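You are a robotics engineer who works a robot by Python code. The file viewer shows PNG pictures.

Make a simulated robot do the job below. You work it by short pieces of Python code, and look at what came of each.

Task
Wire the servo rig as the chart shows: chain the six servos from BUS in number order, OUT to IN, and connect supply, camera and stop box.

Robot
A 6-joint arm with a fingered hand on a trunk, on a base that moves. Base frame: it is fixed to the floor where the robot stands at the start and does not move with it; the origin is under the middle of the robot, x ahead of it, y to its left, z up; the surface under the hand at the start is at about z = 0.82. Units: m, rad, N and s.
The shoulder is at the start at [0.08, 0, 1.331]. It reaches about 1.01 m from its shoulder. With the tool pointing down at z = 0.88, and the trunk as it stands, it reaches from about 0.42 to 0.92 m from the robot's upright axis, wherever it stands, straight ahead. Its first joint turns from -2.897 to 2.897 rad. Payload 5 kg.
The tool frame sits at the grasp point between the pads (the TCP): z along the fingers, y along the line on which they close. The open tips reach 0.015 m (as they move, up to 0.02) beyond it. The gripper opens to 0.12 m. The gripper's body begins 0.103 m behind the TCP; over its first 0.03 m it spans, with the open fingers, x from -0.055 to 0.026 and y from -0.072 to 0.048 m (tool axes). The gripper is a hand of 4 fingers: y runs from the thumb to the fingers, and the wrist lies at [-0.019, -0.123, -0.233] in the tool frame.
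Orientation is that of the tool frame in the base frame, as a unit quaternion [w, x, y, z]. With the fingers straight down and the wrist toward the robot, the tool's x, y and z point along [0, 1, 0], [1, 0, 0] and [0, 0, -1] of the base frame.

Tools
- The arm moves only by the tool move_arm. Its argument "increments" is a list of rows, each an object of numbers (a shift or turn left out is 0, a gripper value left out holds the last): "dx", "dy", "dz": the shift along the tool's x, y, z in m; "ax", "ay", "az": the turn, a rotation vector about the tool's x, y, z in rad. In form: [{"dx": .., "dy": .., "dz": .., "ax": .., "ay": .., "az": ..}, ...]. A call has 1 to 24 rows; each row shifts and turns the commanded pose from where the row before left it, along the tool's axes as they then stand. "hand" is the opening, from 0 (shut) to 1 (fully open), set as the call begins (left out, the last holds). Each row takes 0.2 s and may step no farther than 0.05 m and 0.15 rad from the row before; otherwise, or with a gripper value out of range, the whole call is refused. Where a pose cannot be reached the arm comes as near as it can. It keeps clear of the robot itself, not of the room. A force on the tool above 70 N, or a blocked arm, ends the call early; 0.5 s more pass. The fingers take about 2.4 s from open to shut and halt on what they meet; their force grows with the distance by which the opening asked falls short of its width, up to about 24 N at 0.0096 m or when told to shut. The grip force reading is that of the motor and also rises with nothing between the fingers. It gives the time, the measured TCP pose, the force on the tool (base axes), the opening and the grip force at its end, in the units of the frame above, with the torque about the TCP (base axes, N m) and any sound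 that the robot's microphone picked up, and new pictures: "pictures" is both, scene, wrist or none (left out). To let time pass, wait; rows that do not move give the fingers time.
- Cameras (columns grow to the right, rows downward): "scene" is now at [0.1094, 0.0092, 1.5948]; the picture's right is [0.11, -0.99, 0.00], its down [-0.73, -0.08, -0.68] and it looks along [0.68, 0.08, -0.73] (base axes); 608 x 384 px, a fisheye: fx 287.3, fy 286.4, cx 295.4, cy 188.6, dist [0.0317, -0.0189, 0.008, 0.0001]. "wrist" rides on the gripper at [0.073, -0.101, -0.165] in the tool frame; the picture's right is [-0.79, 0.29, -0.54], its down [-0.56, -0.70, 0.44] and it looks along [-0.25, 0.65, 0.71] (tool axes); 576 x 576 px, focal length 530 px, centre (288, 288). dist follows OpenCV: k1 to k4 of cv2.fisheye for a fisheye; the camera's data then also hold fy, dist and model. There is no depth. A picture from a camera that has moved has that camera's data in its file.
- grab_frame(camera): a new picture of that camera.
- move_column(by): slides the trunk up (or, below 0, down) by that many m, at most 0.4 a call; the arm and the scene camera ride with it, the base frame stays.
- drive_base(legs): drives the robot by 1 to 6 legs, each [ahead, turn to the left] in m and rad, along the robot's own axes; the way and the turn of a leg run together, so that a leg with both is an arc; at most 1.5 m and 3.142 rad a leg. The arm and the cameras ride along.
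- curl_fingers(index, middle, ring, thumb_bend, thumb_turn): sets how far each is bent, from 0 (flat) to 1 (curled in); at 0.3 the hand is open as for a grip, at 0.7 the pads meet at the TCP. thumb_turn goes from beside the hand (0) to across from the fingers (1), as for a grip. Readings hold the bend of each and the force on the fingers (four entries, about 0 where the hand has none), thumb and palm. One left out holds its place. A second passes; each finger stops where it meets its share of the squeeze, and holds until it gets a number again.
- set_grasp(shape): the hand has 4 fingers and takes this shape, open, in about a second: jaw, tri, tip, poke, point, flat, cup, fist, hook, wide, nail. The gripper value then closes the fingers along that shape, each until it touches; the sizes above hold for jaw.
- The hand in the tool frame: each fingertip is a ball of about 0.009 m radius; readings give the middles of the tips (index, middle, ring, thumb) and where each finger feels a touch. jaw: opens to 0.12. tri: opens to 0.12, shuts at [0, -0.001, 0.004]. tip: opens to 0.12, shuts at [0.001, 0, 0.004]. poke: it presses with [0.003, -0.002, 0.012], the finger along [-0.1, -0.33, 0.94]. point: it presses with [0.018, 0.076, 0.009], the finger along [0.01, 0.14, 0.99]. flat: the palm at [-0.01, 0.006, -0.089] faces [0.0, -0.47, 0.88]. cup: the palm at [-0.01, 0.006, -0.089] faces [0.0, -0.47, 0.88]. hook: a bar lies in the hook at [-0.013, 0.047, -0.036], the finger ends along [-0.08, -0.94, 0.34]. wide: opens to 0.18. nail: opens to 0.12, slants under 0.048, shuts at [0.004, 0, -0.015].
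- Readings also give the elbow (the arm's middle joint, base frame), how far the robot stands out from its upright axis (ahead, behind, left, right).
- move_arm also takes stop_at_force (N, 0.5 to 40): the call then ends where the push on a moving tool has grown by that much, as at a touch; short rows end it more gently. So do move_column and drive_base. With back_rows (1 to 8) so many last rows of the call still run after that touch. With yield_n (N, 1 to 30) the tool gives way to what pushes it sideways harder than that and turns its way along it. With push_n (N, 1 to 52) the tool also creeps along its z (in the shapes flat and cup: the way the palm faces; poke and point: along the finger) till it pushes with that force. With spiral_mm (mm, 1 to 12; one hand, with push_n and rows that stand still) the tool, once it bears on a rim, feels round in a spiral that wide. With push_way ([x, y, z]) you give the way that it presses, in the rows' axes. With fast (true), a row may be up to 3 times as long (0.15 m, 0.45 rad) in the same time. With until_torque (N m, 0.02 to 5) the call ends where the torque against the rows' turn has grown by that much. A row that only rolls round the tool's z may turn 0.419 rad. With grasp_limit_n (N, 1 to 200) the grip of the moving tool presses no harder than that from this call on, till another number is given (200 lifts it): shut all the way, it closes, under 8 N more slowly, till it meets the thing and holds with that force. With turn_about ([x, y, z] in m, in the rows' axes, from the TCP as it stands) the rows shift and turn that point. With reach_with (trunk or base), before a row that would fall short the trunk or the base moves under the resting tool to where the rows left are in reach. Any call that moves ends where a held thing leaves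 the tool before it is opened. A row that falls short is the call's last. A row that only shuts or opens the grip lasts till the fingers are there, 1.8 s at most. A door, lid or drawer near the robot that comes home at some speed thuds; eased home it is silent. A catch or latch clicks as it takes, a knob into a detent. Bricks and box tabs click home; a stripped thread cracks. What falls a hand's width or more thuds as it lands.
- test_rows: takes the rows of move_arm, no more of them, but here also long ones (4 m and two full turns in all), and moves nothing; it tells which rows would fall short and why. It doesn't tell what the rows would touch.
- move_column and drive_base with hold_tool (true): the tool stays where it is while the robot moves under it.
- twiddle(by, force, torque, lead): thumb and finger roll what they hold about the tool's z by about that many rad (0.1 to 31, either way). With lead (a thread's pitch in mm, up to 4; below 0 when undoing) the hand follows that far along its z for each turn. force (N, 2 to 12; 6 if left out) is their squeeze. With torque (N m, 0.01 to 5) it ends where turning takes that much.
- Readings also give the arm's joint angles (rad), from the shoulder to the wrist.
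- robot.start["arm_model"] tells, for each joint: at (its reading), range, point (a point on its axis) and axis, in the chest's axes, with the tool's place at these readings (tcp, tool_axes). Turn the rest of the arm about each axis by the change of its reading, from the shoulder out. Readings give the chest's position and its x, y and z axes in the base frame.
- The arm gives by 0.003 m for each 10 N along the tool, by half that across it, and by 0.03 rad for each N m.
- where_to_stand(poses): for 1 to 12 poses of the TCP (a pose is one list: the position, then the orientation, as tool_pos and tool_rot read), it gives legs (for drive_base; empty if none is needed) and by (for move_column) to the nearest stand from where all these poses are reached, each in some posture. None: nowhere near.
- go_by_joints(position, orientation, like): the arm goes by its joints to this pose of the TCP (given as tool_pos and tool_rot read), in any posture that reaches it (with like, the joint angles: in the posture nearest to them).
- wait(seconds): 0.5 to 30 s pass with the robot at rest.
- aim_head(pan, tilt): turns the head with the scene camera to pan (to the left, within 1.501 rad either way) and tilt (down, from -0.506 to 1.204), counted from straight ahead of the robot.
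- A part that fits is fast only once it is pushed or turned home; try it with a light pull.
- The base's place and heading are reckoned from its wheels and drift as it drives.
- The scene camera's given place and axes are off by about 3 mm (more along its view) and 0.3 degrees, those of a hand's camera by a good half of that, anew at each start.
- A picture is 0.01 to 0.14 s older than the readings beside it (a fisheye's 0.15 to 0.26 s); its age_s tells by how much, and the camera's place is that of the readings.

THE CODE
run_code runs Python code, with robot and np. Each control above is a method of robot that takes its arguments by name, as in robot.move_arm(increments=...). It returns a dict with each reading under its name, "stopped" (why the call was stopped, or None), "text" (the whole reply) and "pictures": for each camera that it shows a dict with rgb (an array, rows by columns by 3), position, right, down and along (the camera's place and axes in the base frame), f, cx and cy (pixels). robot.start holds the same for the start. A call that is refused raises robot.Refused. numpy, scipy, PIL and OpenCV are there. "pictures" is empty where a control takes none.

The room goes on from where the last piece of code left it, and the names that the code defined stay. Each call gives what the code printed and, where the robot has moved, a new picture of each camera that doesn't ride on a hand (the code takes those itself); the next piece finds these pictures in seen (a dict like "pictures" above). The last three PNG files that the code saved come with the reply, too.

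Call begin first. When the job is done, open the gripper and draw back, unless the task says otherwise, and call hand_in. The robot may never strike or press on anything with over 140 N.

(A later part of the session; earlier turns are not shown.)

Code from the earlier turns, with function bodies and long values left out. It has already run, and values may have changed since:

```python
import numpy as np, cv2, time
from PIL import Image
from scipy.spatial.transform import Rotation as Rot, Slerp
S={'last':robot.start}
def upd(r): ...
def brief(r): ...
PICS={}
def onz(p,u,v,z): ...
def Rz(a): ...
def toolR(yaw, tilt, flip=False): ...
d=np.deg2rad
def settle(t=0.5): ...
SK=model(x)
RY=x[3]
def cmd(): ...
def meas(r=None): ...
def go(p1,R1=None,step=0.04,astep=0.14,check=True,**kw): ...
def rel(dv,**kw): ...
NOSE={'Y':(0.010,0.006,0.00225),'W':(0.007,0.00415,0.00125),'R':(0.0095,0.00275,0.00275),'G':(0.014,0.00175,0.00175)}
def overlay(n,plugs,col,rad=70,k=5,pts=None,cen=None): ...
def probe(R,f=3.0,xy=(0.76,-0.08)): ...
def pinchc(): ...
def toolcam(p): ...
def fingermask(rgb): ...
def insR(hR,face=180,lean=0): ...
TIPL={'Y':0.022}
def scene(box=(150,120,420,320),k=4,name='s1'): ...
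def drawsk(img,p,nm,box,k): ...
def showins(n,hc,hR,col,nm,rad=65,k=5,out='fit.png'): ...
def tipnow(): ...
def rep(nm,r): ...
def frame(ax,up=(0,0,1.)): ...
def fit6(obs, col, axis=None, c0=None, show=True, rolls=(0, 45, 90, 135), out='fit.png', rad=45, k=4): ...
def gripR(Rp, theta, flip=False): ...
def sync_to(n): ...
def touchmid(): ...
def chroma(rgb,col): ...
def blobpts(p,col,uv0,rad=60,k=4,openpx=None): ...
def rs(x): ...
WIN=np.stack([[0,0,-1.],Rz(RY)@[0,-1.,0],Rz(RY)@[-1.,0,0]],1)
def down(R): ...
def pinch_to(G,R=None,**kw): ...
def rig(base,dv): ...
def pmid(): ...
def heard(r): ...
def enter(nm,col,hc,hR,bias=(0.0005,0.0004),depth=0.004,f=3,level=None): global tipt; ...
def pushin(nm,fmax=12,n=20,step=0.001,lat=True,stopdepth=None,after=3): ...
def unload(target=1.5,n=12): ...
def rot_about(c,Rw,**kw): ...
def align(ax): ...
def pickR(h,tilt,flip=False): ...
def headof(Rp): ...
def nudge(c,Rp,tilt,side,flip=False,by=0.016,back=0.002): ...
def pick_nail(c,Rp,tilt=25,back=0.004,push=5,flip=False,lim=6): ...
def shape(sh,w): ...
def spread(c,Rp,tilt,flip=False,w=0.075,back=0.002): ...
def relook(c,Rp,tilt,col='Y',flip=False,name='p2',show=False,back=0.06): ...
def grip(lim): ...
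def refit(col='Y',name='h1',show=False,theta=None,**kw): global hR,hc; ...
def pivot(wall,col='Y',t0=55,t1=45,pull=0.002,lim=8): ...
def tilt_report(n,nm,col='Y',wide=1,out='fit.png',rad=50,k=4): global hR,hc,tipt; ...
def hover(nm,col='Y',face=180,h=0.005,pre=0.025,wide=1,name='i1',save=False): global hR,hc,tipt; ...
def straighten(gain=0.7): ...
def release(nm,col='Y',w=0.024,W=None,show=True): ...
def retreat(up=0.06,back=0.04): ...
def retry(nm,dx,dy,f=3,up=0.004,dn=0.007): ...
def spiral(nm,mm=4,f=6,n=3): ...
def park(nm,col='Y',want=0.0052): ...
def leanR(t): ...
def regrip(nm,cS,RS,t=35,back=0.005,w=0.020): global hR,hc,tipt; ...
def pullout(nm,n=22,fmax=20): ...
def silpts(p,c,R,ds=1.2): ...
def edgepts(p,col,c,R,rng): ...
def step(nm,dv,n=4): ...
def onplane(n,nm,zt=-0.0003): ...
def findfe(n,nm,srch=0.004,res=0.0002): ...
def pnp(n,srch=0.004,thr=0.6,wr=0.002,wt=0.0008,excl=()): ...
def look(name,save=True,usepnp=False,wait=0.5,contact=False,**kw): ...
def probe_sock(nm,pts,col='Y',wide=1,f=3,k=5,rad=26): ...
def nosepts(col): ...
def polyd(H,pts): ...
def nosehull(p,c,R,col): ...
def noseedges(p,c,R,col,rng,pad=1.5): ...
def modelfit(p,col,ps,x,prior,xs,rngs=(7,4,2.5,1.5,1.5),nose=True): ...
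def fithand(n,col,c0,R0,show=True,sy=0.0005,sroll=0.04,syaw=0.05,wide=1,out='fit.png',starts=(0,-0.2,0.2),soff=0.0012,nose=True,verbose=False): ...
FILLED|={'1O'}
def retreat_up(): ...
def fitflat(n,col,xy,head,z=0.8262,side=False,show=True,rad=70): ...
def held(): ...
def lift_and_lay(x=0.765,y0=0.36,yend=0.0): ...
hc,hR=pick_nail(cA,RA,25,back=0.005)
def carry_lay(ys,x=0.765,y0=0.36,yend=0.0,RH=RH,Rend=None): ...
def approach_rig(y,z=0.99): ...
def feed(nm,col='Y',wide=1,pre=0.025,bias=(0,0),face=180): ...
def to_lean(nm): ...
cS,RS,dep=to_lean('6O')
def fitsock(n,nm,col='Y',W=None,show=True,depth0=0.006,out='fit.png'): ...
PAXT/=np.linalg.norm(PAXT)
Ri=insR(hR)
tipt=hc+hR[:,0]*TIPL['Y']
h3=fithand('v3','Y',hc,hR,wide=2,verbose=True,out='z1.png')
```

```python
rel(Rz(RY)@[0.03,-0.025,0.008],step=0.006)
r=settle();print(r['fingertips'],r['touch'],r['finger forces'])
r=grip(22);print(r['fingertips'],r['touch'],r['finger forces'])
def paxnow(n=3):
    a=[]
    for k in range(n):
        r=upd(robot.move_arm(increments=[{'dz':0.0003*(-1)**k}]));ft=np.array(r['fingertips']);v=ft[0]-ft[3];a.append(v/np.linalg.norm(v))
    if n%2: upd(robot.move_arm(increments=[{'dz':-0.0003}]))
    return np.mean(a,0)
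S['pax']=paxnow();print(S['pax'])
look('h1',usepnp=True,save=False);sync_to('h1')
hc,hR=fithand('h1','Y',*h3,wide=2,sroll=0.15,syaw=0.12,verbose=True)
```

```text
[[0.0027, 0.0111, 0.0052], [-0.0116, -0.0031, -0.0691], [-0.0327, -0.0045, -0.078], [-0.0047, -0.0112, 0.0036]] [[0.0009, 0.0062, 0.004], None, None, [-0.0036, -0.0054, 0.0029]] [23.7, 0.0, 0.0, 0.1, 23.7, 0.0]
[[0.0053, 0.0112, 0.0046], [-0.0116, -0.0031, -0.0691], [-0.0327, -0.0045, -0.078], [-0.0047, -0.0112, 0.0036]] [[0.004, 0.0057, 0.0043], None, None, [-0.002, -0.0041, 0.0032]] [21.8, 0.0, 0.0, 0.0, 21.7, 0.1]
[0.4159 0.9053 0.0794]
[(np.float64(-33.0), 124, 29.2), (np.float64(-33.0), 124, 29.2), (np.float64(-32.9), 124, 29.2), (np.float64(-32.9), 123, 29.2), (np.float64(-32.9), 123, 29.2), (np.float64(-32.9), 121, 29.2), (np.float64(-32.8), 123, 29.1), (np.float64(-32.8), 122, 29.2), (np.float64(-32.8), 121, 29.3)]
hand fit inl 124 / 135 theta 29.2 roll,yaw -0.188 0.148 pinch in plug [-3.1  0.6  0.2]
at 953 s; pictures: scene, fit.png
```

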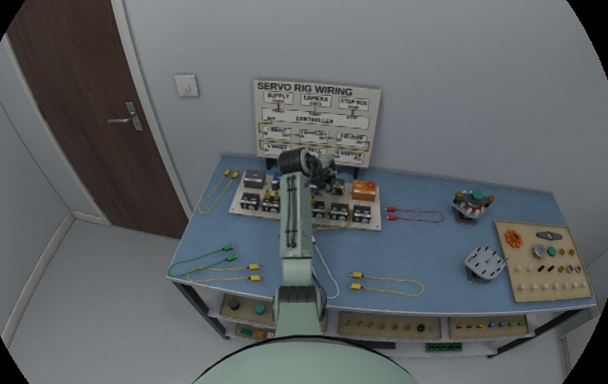

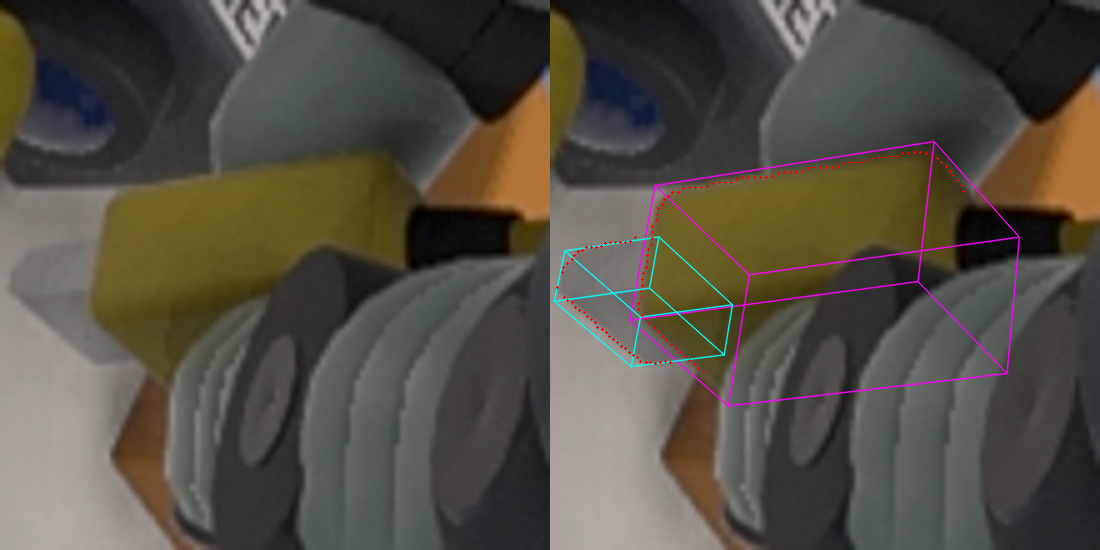

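```python
for lim in (16,12,9):
    r=grip(lim);r=settle(1);print(lim,r['fingertips'][0],r['fingertips'][3],r['finger forces'],r['gripper_width'])
S['pax']=paxnow();print(S['pax'])
look('h1',usepnp=True,save=False);sync_to('h1')
hc,hR=fithand('h1','Y',hc,hR,wide=2,sroll=0.15,syaw=0.12);print(hR[:,2])
```

```text
16 [0.0022, 0.0117, 0.0048] [-0.0027, -0.012, 0.0033] [16.9, 0.0, 0.1, 0.0, 16.9, 0.0] 0.0051
12 [0.0033, 0.0121, 0.0056] [-0.0038, -0.0119, 0.0031] [11.7, 0.0, 0.0, 0.0, 11.8, 0.0] 0.0058
9 [0.0021, 0.0116, 0.0049] [-0.0049, -0.0137, 0.0032] [9.3, 0.1, 0.0, 0.0, 9.2, 0.1] 0.0056
[0.2661 0.9618 0.0646]
hand fit inl 115 / 129 theta 28.5 roll,yaw -0.021 0.036 pinch in plug [-3.   0.5  0.4]
[-0.2311 -0.9719 -0.0436]
at 961 s; pictures: scene, fit.png
```

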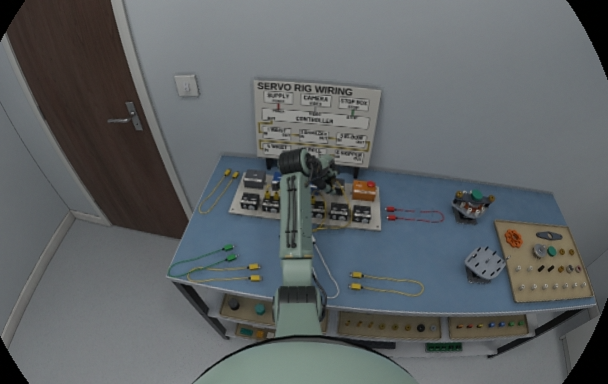

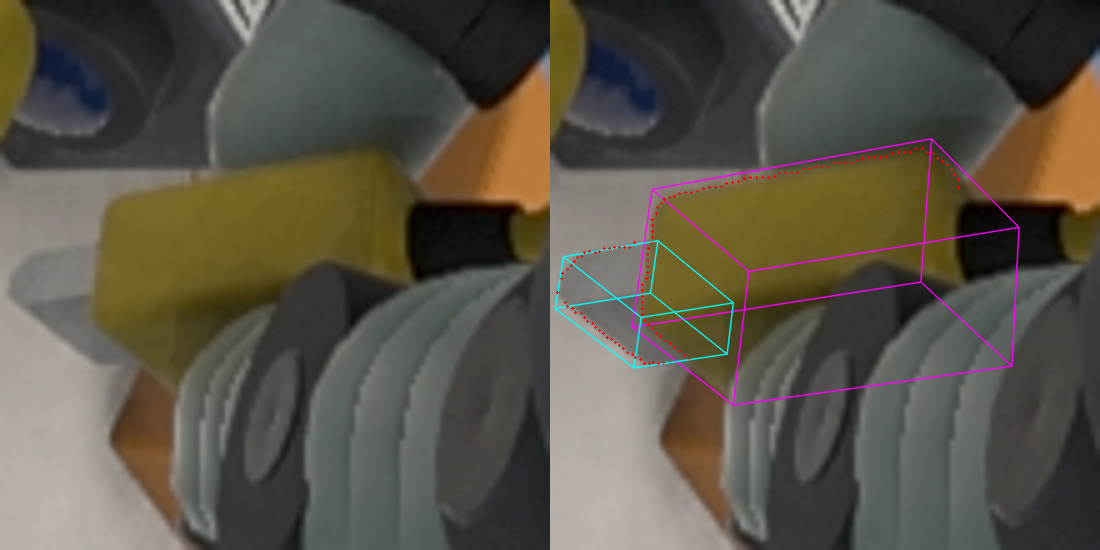

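```python
import inspect
r=grip(15);brief(r);print(r['fingertips'],r.get('touch'),paxnow())
S['pax']=paxnow()
refit('Y',show=True,wide=2,sroll=0.12,syaw=0.12,verbose=True)
print(hR, np.round((tipnow()-SK['2O'])*1e3,1))
Image.fromarray(PICS['h1']['rgb']).save('w.png')
scene()
```

```text
t 961.4 pos [0.9256, -0.0362, 0.912] F [-0.1, -1.0, -0.4] M [0.02, -0.03, -0.01] w 0.0055 ff [14.1, 0.1, 0.0, 0.1, 14.2, 0.0] stopped None
[[0.0038, 0.0109, 0.0051], [-0.0116, -0.0031, -0.0691], [-0.0327, -0.0045, -0.078], [-0.0072, -0.0109, 0.0018]] [[0.0009, 0.0054, 0.004], None, None, [-0.0039, -0.0053, 0.0028]] [0.4265 0.8973 0.1098]
[(np.float64(-33.6), 125, 29.0), (np.float64(-33.5), 125, 29.0), (np.float64(-33.5), 125, 29.0), (np.float64(-33.5), 125, 29.0), (np.float64(-33.4), 125, 29.0), (np.float64(-33.4), 125, 29.0), (np.float64(-33.4), 125, 29.0), (np.float64(-33.4), 125, 29.0), (np.float64(-33.4), 123, 29.0)]
hand fit inl 125 / 134 theta 29.0 roll,yaw -0.073 0.073 pinch in plug [-3.6  0.2  0. ]
[[ 0.4792 -0.8554 -0.1965]
 [-0.1439  0.1443 -0.979 ]
 [ 0.8658  0.4975 -0.054 ]] [ 29.4 -27.6  16. ]
at 965 s; pictures: scene, fit.png, w.png, s1.png
```

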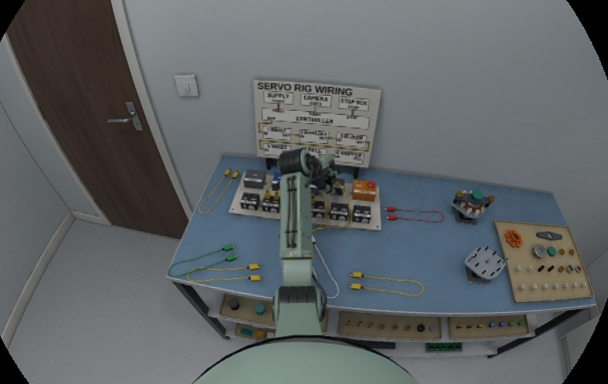

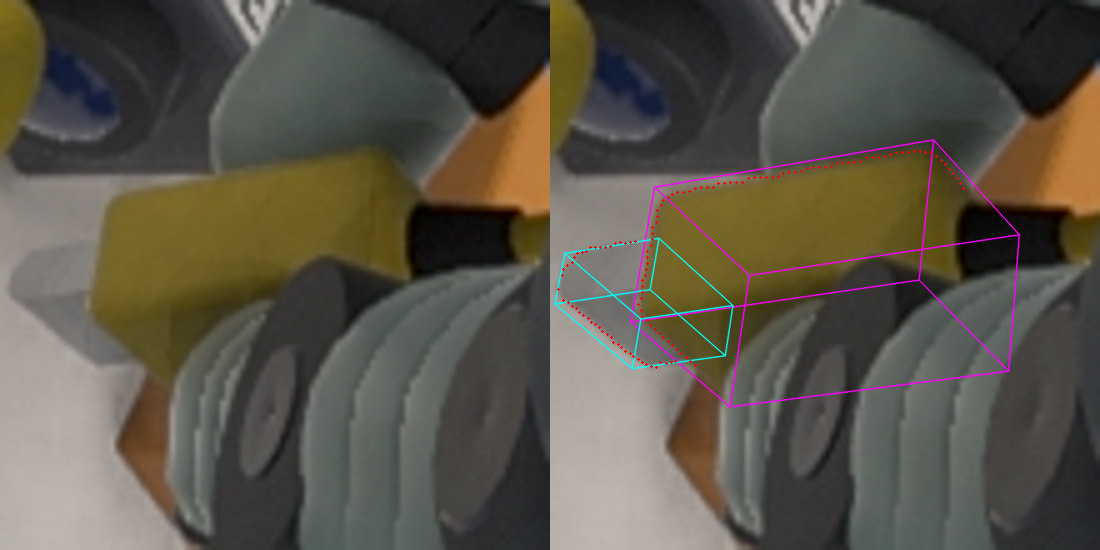

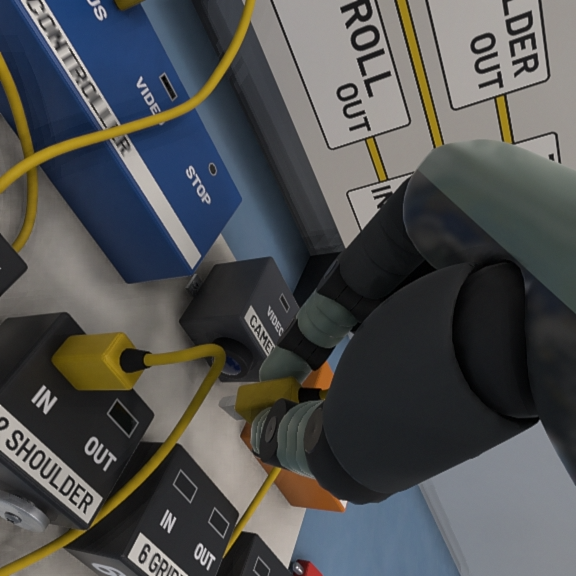

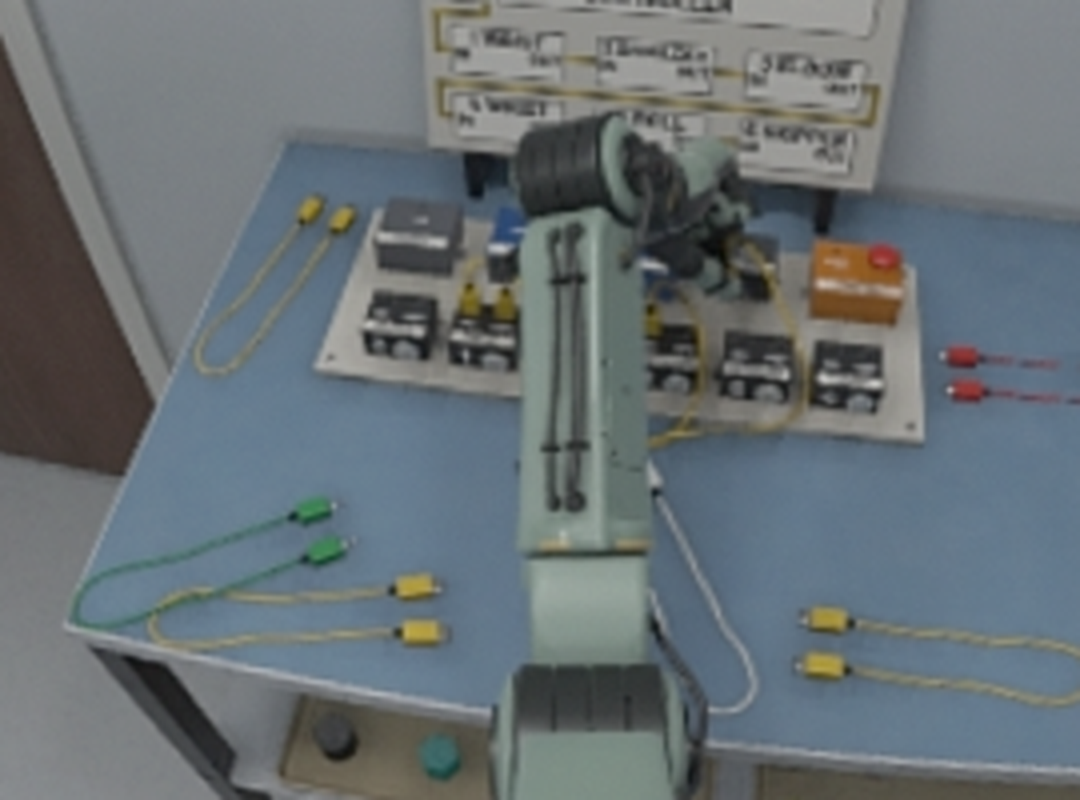

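```python
print(S['pax'],paxnow(),S['last']['fingertips'],S['last'].get('touch'))
```

```text
[0.2926 0.952  0.081 ] [0.2689 0.9606 0.0683] [[0.0026, 0.0112, 0.0051], [-0.0116, -0.0031, -0.0691], [-0.0327, -0.0045, -0.078], [-0.0061, -0.011, 0.0023]] [[-0.0002, 0.0061, 0.0041], None, None, [-0.0046, -0.0046, 0.0034]]
at 967 s; pictures: scene
```

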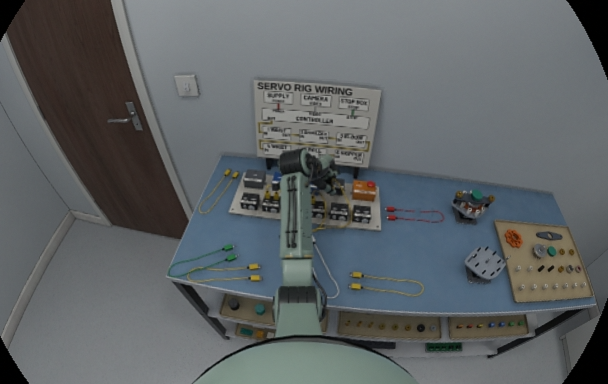

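```python
S['pax']=paxnow();print(S['pax'])
refit('Y',show=False,wide=2,sroll=0.12,syaw=0.12)
Ri=insR(hR,180);tipt=hc+hR[:,0]*TIPL['Y']
print('rot change deg',np.rad2deg(Rot.from_matrix(Ri@cmd()[1].T).as_rotvec()).round(1))
go(rig(SK['2O'],[0.028,-0.012,0.010])-Ri@tipt,Ri,step=0.01,astep=0.05)
go(rig(SK['2O'],[0.024,0.0,0.006])-Ri@tipt,Ri,step=0.005,astep=0.05)
r=settle(1);brief(r)
S['pax']=paxnow();print(S['pax'])
look('i1',usepnp=True);hc,hR=fithand('i1','Y',hc,hR,show=False,wide=2,sroll=0.12,syaw=0.12);showins('i1',hc,hR,'Y','2O',rad=70,k=4,out='z1.png');sync_to('i1')
```

```text
[0.3624 0.9247 0.1166]
hand fit inl 112 / 128 theta 28.1 roll,yaw -0.027 0.088 pinch in plug [-4.  -0.1  0.1]
rot change deg [  1.  -11.8 -16.6]
t 973.1 pos [0.9231, -0.0074, 0.9] F [-0.3, -1.2, 0.1] M [0.02, -0.01, 0.01] w 0.0048 ff [14.7, 0.1, 0.1, 0.0, 14.8, 0.1] stopped None
[0.3624 0.9247 0.1166]
hand fit inl 109 / 127 theta 26.8 roll,yaw -0.042 0.093 pinch in plug [-4.  -0.1  0.1]
tip-socket (rig frame, mm) [23.7  -1.28  5.76] axis [ 0.002 -0.025 -1.   ] wide [-0.012 -1.     0.025]
at 975 s; pictures: scene, i1.png, z1.png
```

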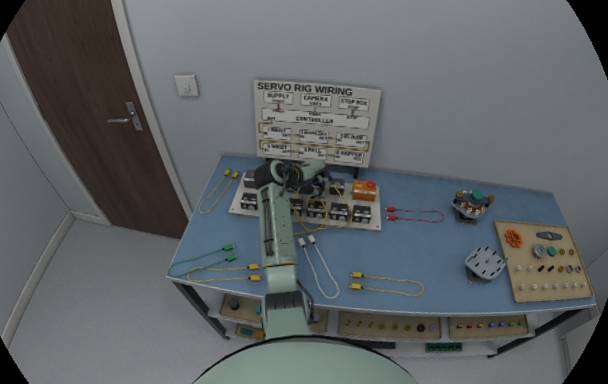

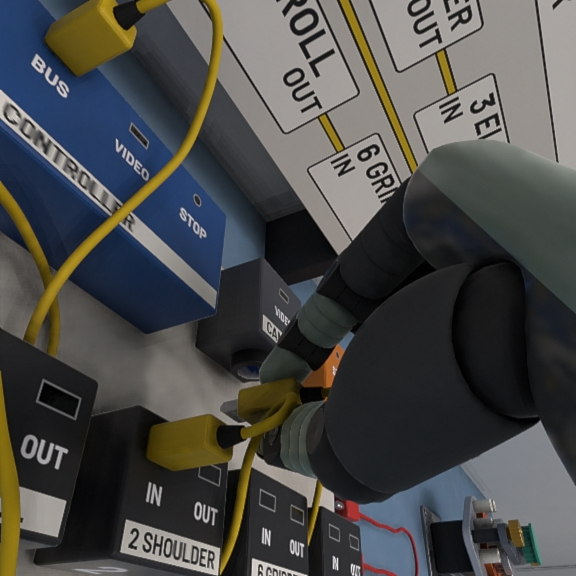

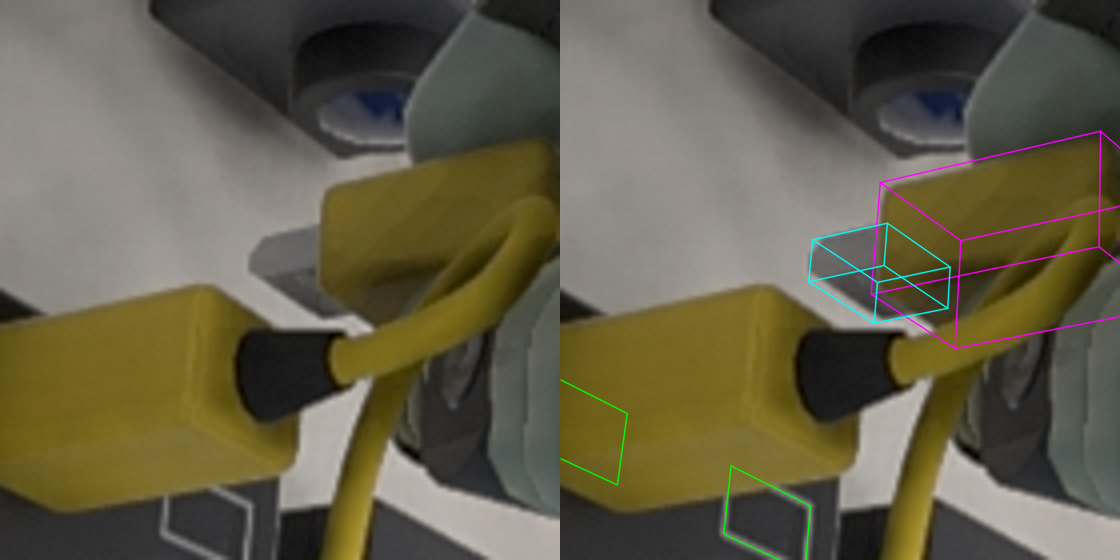

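```python
tipt=hc+hR[:,0]*TIPL['Y'];Ri=insR(hR,180)
print('rot change deg',np.rad2deg(Rot.from_matrix(Ri@cmd()[1].T).as_rotvec()).round(1))
for dx in (0.016,0.008,0.0):
    go(rig(SK['2O'],[dx,0.0,0.005])-Ri@tipt,Ri,step=0.002,astep=0.03,free=False);r=settle();print(r['mean force'],r['finger forces'],r['fingertips'][0],r['fingertips'][3],r.get('touch'))
hc0,hR0=hc.copy(),hR.copy()
look('i1',usepnp=True);showins('i1',hc,hR,'Y','2O',rad=70,k=4,out='z1.png')
```

```text
rot change deg [1.4 0.1 0.7]
[0.25, -0.28, -0.16] [14.8, 0.0, 0.1, 0.0, 14.9, 0.0] [0.0026, 0.0112, 0.0051] [-0.0061, -0.011, 0.0023] [[0.0009, 0.0059, 0.0041], None, None, [-0.0037, -0.0055, 0.0035]]
[0.15, -0.18, -0.04] [15.0, 0.0, 0.1, 0.1, 14.9, 0.0] [0.0026, 0.0112, 0.0051] [-0.0061, -0.011, 0.0023] [[0.0005, 0.0057, 0.004], None, None, [-0.0042, -0.0055, 0.003]]
[0.53, -0.23, 0.07] [14.9, 0.0, 0.0, 0.1, 14.6, 0.0] [0.0026, 0.0112, 0.0051] [-0.0061, -0.011, 0.0023] [[0.001, 0.006, 0.0036], None, None, [-0.0029, -0.0056, 0.0026]]
tip-socket (rig frame, mm) [0.69 0.07 5.5 ] axis [-0.    -0.002 -1.   ] wide [-0.002 -1.     0.002]
at 981 s; pictures: scene, i1.png, z1.png
```

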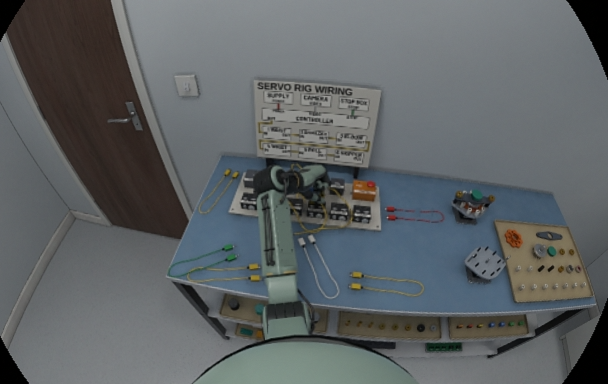

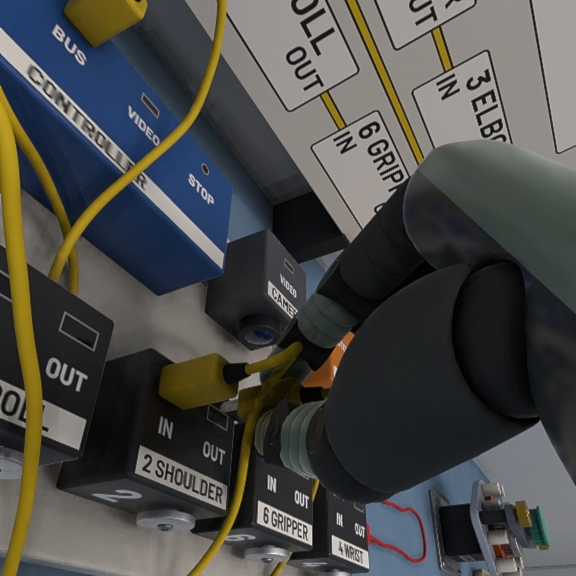

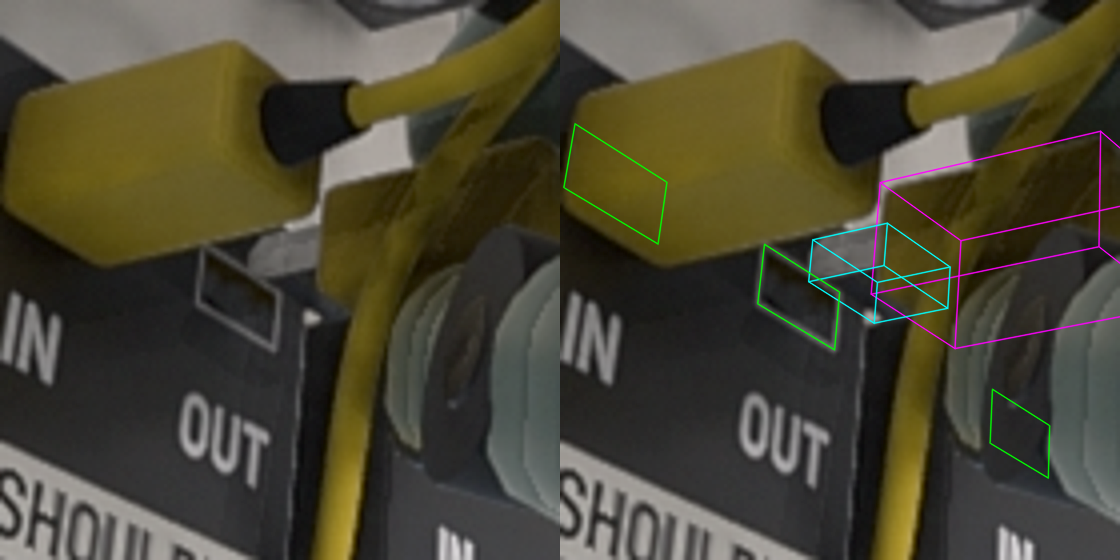

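```python
sync_to('i1')
r=enter('2O','Y',hc,hR,bias=(0,0),level=180)
look('i2',usepnp=True,contact=True,save=False);showins('i2',hc,hR,'Y','2O',rad=42,k=6,out='z1.png')
print(S['last']['mean force'])
```

```text
t 984.7 pos [0.8969, -0.0068, 0.892] F [2.5, -0.7, 0.8] M [0.02, -0.05, 0.01] w 0.0048 ff [16.2, 0.0, 0.0, 0.0, 14.4, 0.0] stopped stopped in row 15: the force on the tool changed by as much as was asked; the commanded pose now lies on the row's line, as far along as the tool got
tip [-1.   0.1 -2. ] F [2.5, -0.7, 0.8] None ff [16.2, 0.0, 0.0, 0.0, 14.4, 0.0] w 0.0048 stop True
tip-socket (rig frame, mm) [-0.94 -0.4  -2.03] axis [ 0.001 -0.002 -1.   ] wide [-0.002 -1.     0.002]
[0.82, -0.05, 0.93]
at 985 s; pictures: scene, z1.png
```

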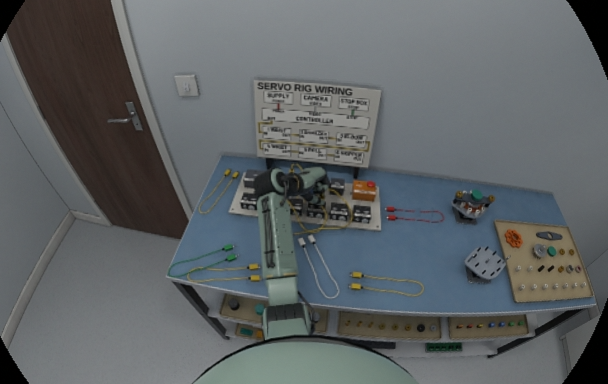

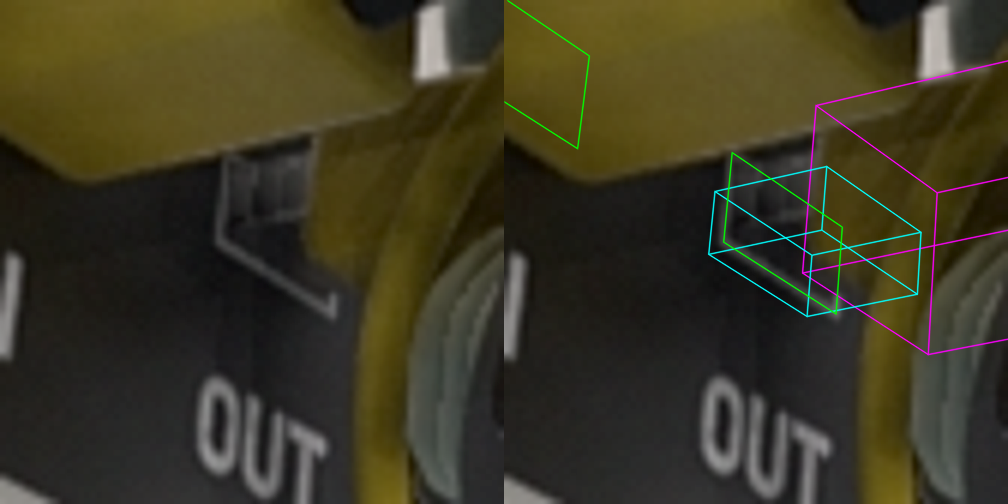

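```python
step('2O',[0.0007,0.0002,0])
ok=pushin('2O',fmax=15,n=18)
look('i2',usepnp=True,contact=True,save=False);showins('i2',hc,hR,'Y','2O',rad=42,k=6,out='z1.png')
```

```text
[ 0.  -0.1 -1.2] [0.8, -0.36, -0.17] []
-1.2:(0.4 -0.2 0.1) | -2.1:(0.8 -0.4 3.1) | -2.0:(0.1 0.1 2.6) | -3.6:(0.3 -0.5 4.5) | -3.9:(0.7 -0.2 5.5) | -4.0:(0.7 -0.3 6.3) | -3.8:(0.2 -0.4 6.8) | -4.0:(1.3 -0.4 7.3) | -5.3:(0.4 -0.5 8.3) | -5.7:(0.9 -0.4 8.9) | -8.7:(1.2 0.1 7.2) | -9.2:(0.5 -0.2 7.5)heard: snap | -10.1:(-0.2 0.7 7.5) | -10.3:(-0.4 -0.5 8.8) | -10.5:(-0.8 0.4 10.4)
ff [15.0, 0.0, 0.0, 0.0, 16.4, 0.1] stopped None snap True
tip-socket (rig frame, mm) [  0.82  -0.02 -10.33] axis [ 0.006 -0.004 -1.   ] wide [-0.003 -1.     0.003]
at 1000 s; pictures: scene, z1.png
```

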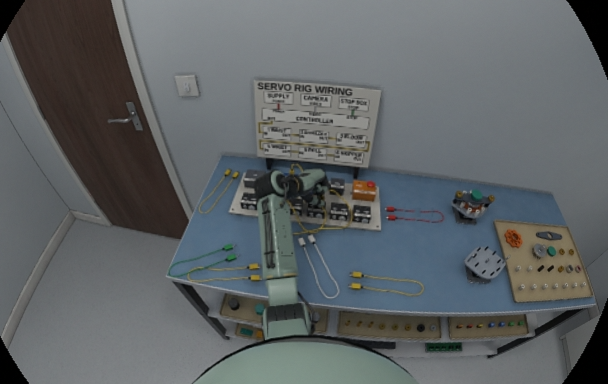

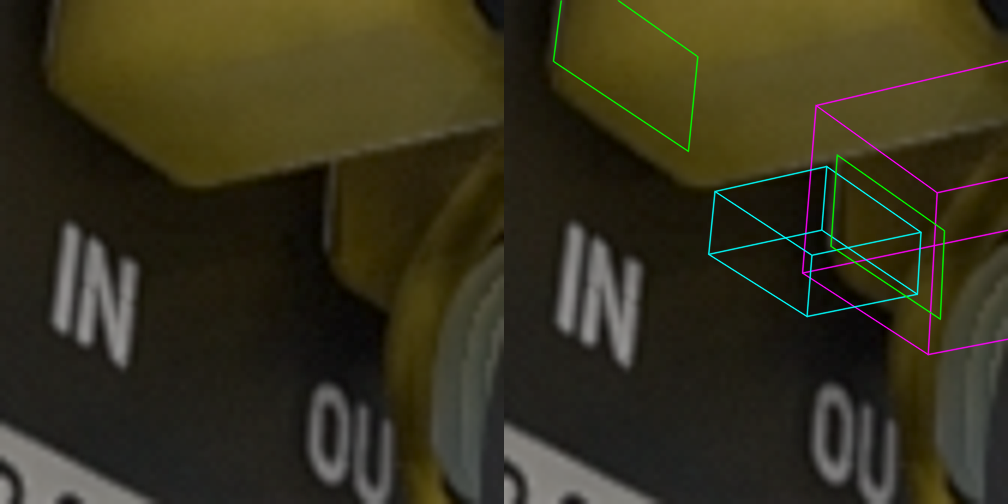

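```python
pushin('2O',fmax=12.5,n=3)
FILLED.add('2O')
c,R,dep=release('2O',w=0.024)
grip_lim=200
Image.fromarray(PICS['r1']['rgb']).save('w.png')
```

```text
-10.1:(-1.3 0.6 12.3) | -10.4:(-1.7 -0.2 13.7)
ff [14.6, 0.0, 0.0, 0.1, 16.4, 0.1] stopped None snap False
t 1002.9 pos [0.9002, -0.0059, 0.8839] F [-0.1, -0.1, 10.2] M [-0.03, -0.05, -0.03] w 0.0048 ff [15.3, 0.0, 0.0, 0.0, 15.7, 0.0] stopped None
t 1003.8 pos [0.9002, -0.0062, 0.8844] F [0.4, 0.1, 5.7] M [-0.02, 0.02, 0.0] w 0.0048 ff [15.5, 0.1, 0.0, 0.1, 15.9, 0.0] stopped None
in socket 2O depth mm 8.6 axis [ 0.004  0.006 -1.   ] inl 36 46
at 1007 s; pictures: scene, fit.png, w.png
```

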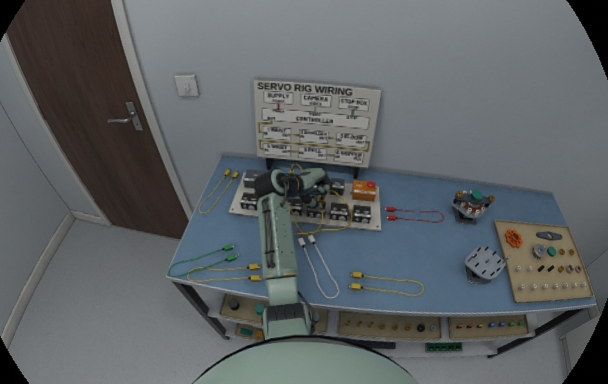

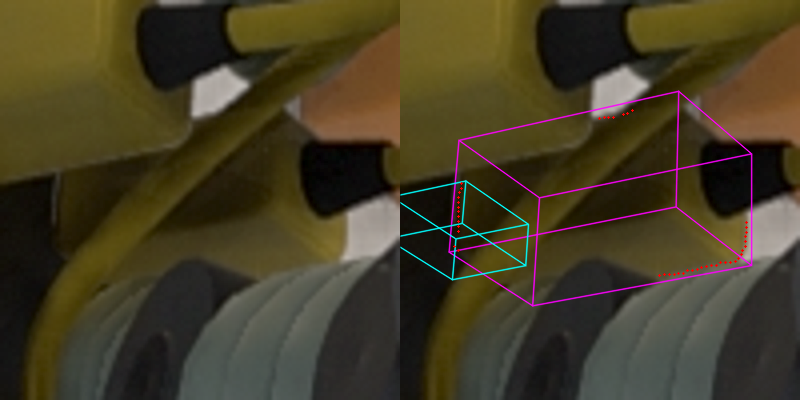

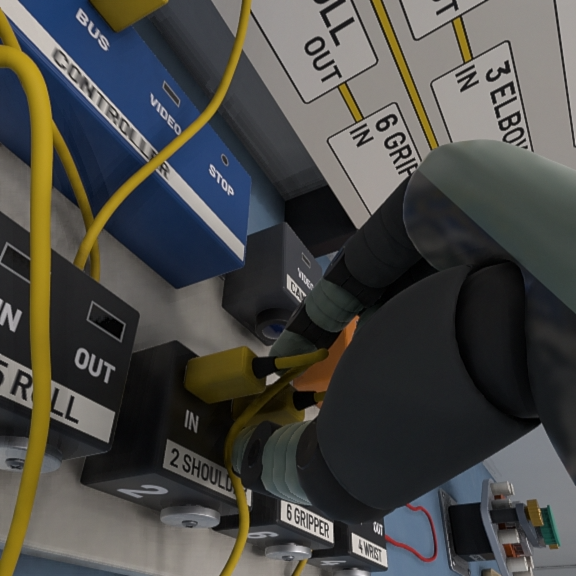

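```python
r=rel([0,0.002,0.015],step=0.003,stop_at_force=4);print(r['contact_force'],r['stopped'])
r=rel([0,0.006,0.025],step=0.005,stop_at_force=4);print(r['contact_force'],r['stopped'])
r=rel([0,0.02,0.06],step=0.01,stop_at_force=4);print(r['contact_force'],r['stopped'])
look('w',usepnp=True);sync_to('w')
scene()
```

```text
[-0.7, 0.5, -0.8] None
[0.8, 0.9, 0.0] None
[-0.6, 0.0, -0.2] None
at 1014 s; pictures: scene, w.png, s1.png
```

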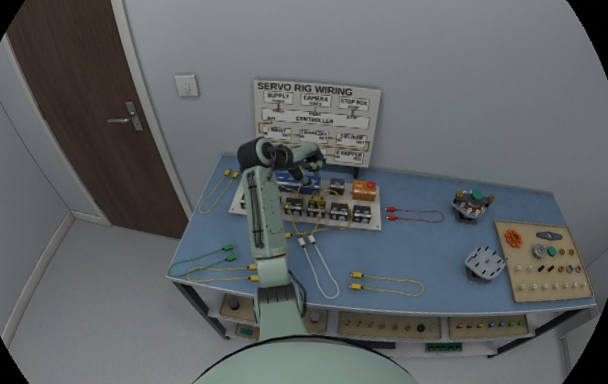

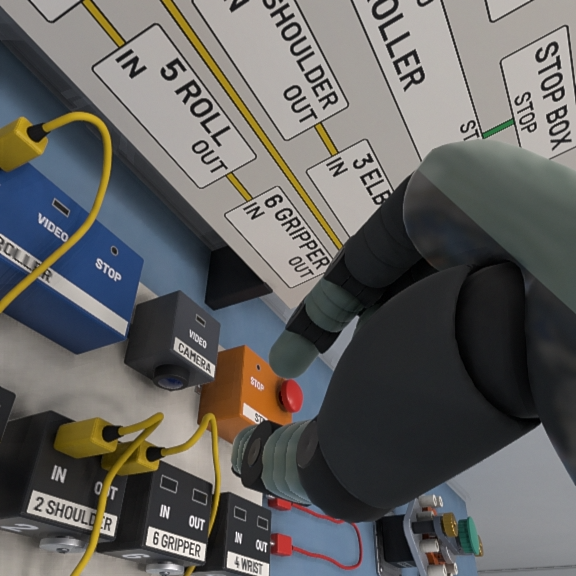

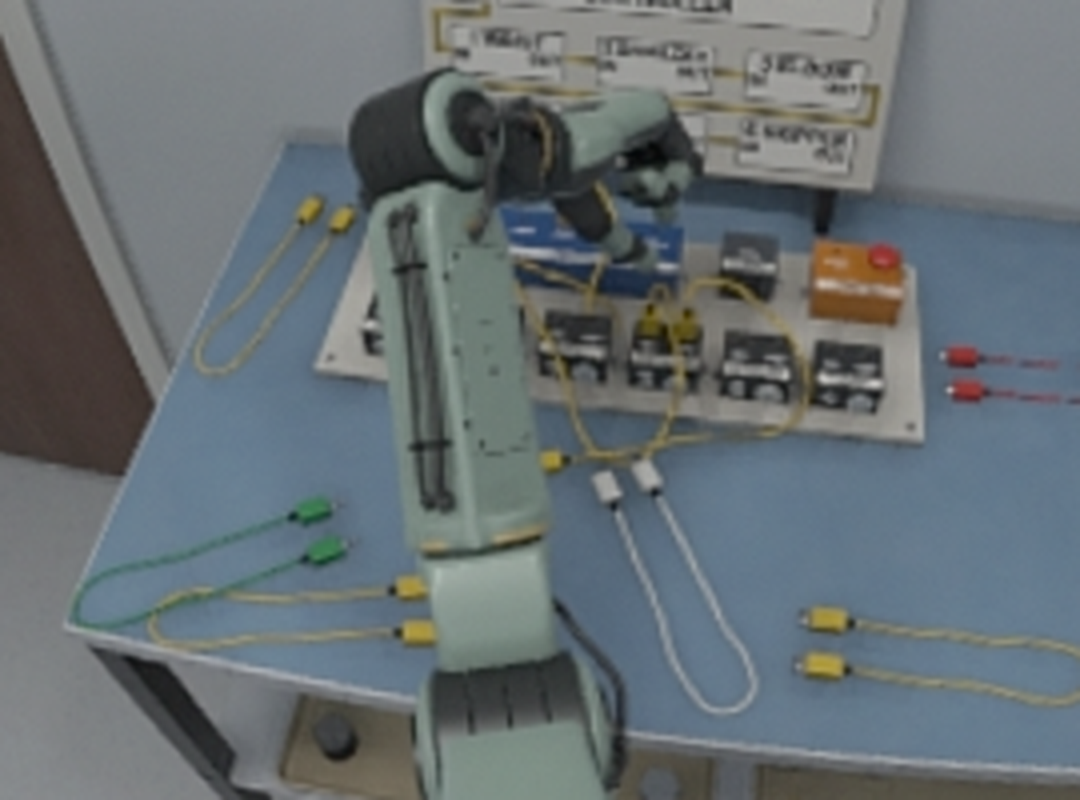

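```python
pinch_to([0.82,0.06,1.01],toolR(d(-40),d(25),True),step=0.02,astep=0.1)
shape('nail',0.026)
pinch_to([0.79,0.03,0.97],toolR(d(90),d(25)),step=0.02,astep=0.1)
look('p1',usepnp=True);scene()
```

```text
at 1025 s; pictures: scene, p1.png, s1.png
```

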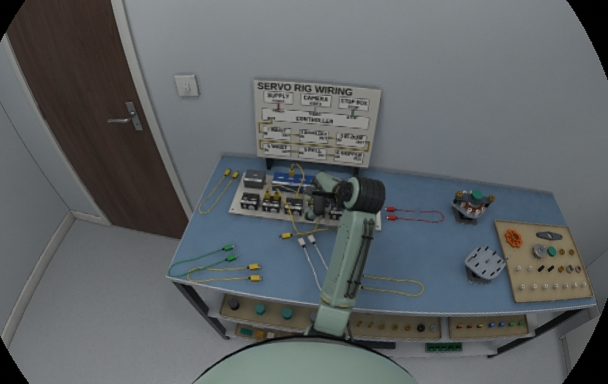

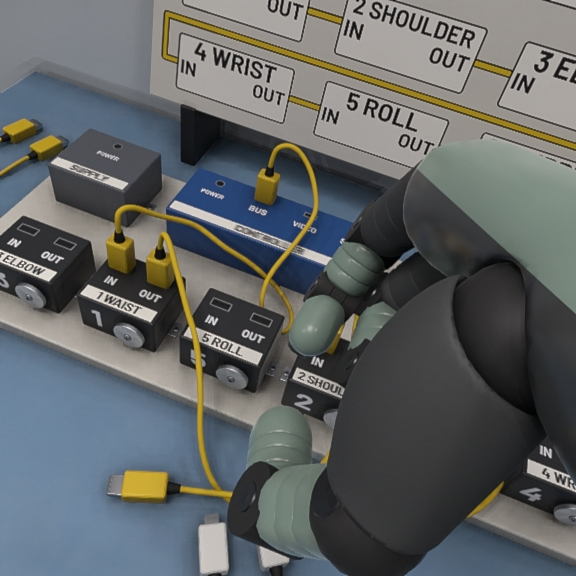

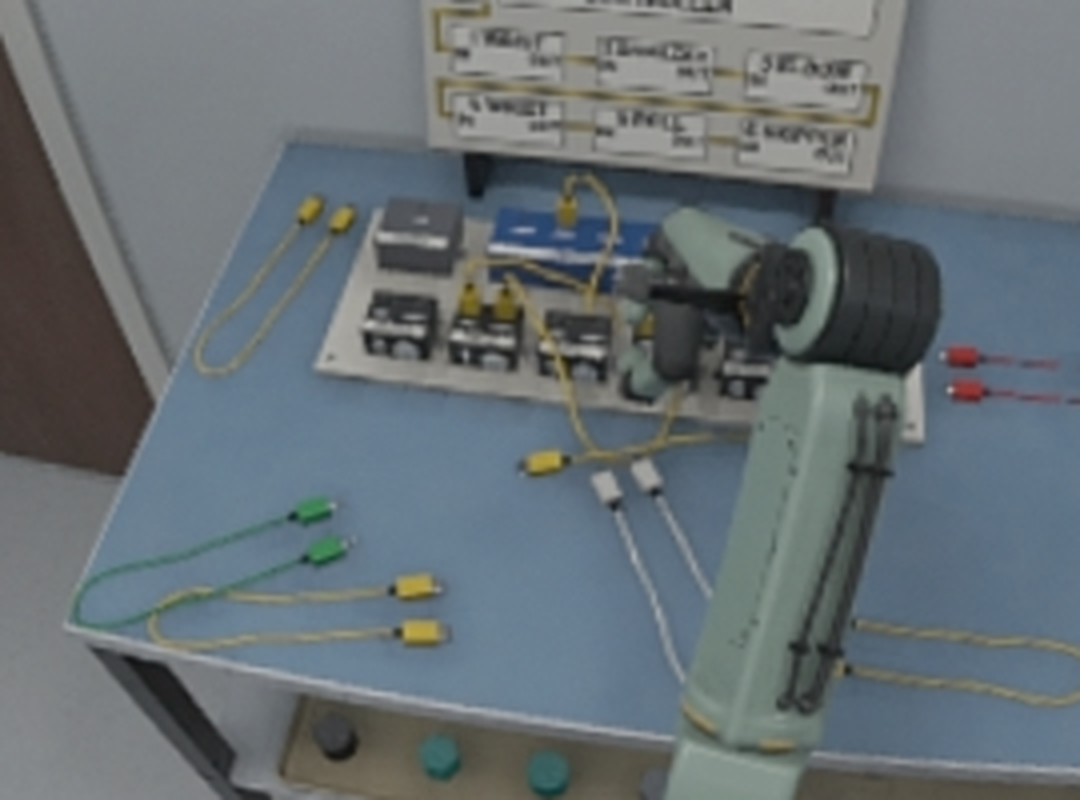

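```python
sync_to('p1')
c=onz(PICS['p1'],143,487,0.8262);print(c)
c,Rp,_=fitflat('p1','Y',c,d(100),show=False)
c,Rp=relook(c,Rp,25,show=True)
```

```text
[0.7843 0.0958 0.8262]
flat [0.7847 0.0949 0.8262] 107.7 inl 133 153
flat [0.7835 0.0945 0.8262] 103.3 inl 192 208
at 1027 s; pictures: scene, p2.png, fit.png
```

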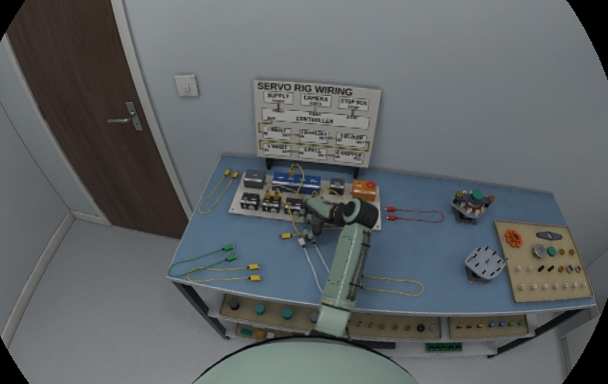

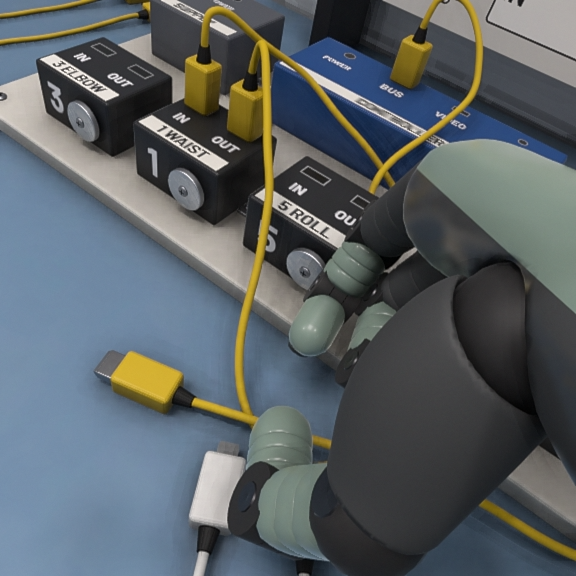

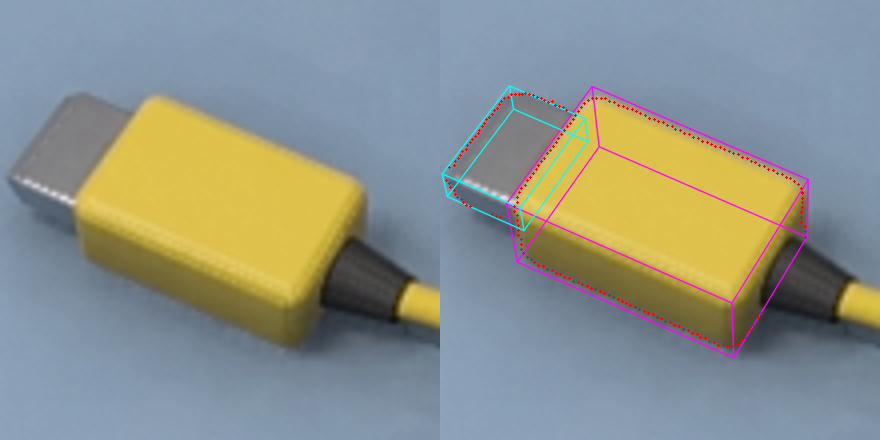

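```python
hc,hR=pick_nail(c,Rp,25,back=0.005);S['off']=0.0035
rel([0,0,0.03],step=0.01)
refit('Y',show=True)
Image.fromarray(PICS['h1']['rgb']).save('w.png')
```

```text
t 1031.0 pos [0.7844, 0.0919, 0.817] F [-0.6, 0.6, 2.5] M [0.0, -0.01, 0.0] w 0.026 ff [0.0, 0.0, 0.1, 0.1, 0.0, 0.0] stopped stopped in row 10: the force on the tool changed by as much as was asked; the commanded pose now lies on the row's line, as far along as the tool got
touch at [-0.4 -1.6  2.7] None
Traceback (most recent call last):
  File "code123", line 1, in <module>
    hc,hR=pick_nail(c,Rp,25,back=0.005);S['off']=0.0035
          ~~~~~~~~~^^^^^^^^^^^^^^^^^^^^
  File "code57", line 20, in pick_nail
    if e[2]>2.6: raise RuntimeError('early touch')
                 ^^^^^^^^^^^^^^^^^^^^^^^^^^^^^^^^^
RuntimeError: early touch
at 1031 s; pictures: scene
```

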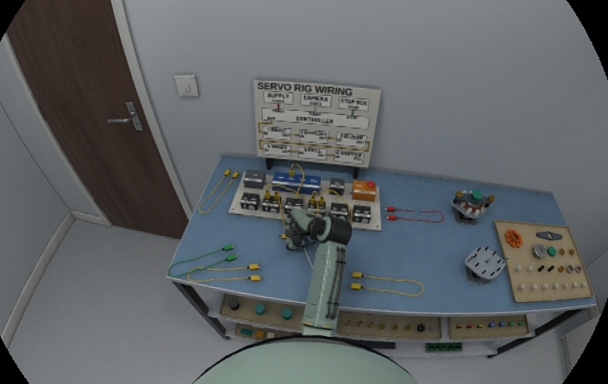

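```python
r=settle();brief(r);print(r['mean force'],r.get('touch'),r['fingertips'])
look('w',contact=True)
P,R=meas();print([np.round(P+R@np.array(f),4) for f in r['fingertips']])
```

```text
t 1031.5 pos [0.7844, 0.0919, 0.817] F [-0.4, -1.2, 3.0] M [0.03, -0.06, -0.02] w 0.0258 ff [0.0, 0.1, 0.1, 0.1, 0.0, 0.0] stopped None
[0.24, -0.15, 2.11] None [[0.0042, 0.0227, -0.0146], [-0.0119, -0.004, -0.056], [-0.0335, -0.0075, -0.0645], [0.0035, -0.0236, -0.0172]]
[array([0.8071, 0.0932, 0.8322]), array([0.7862, 0.0572, 0.8629]), array([0.7865, 0.0337, 0.8615]), array([0.7617, 0.0839, 0.8343])]
at 1032 s; pictures: scene, w.png
```

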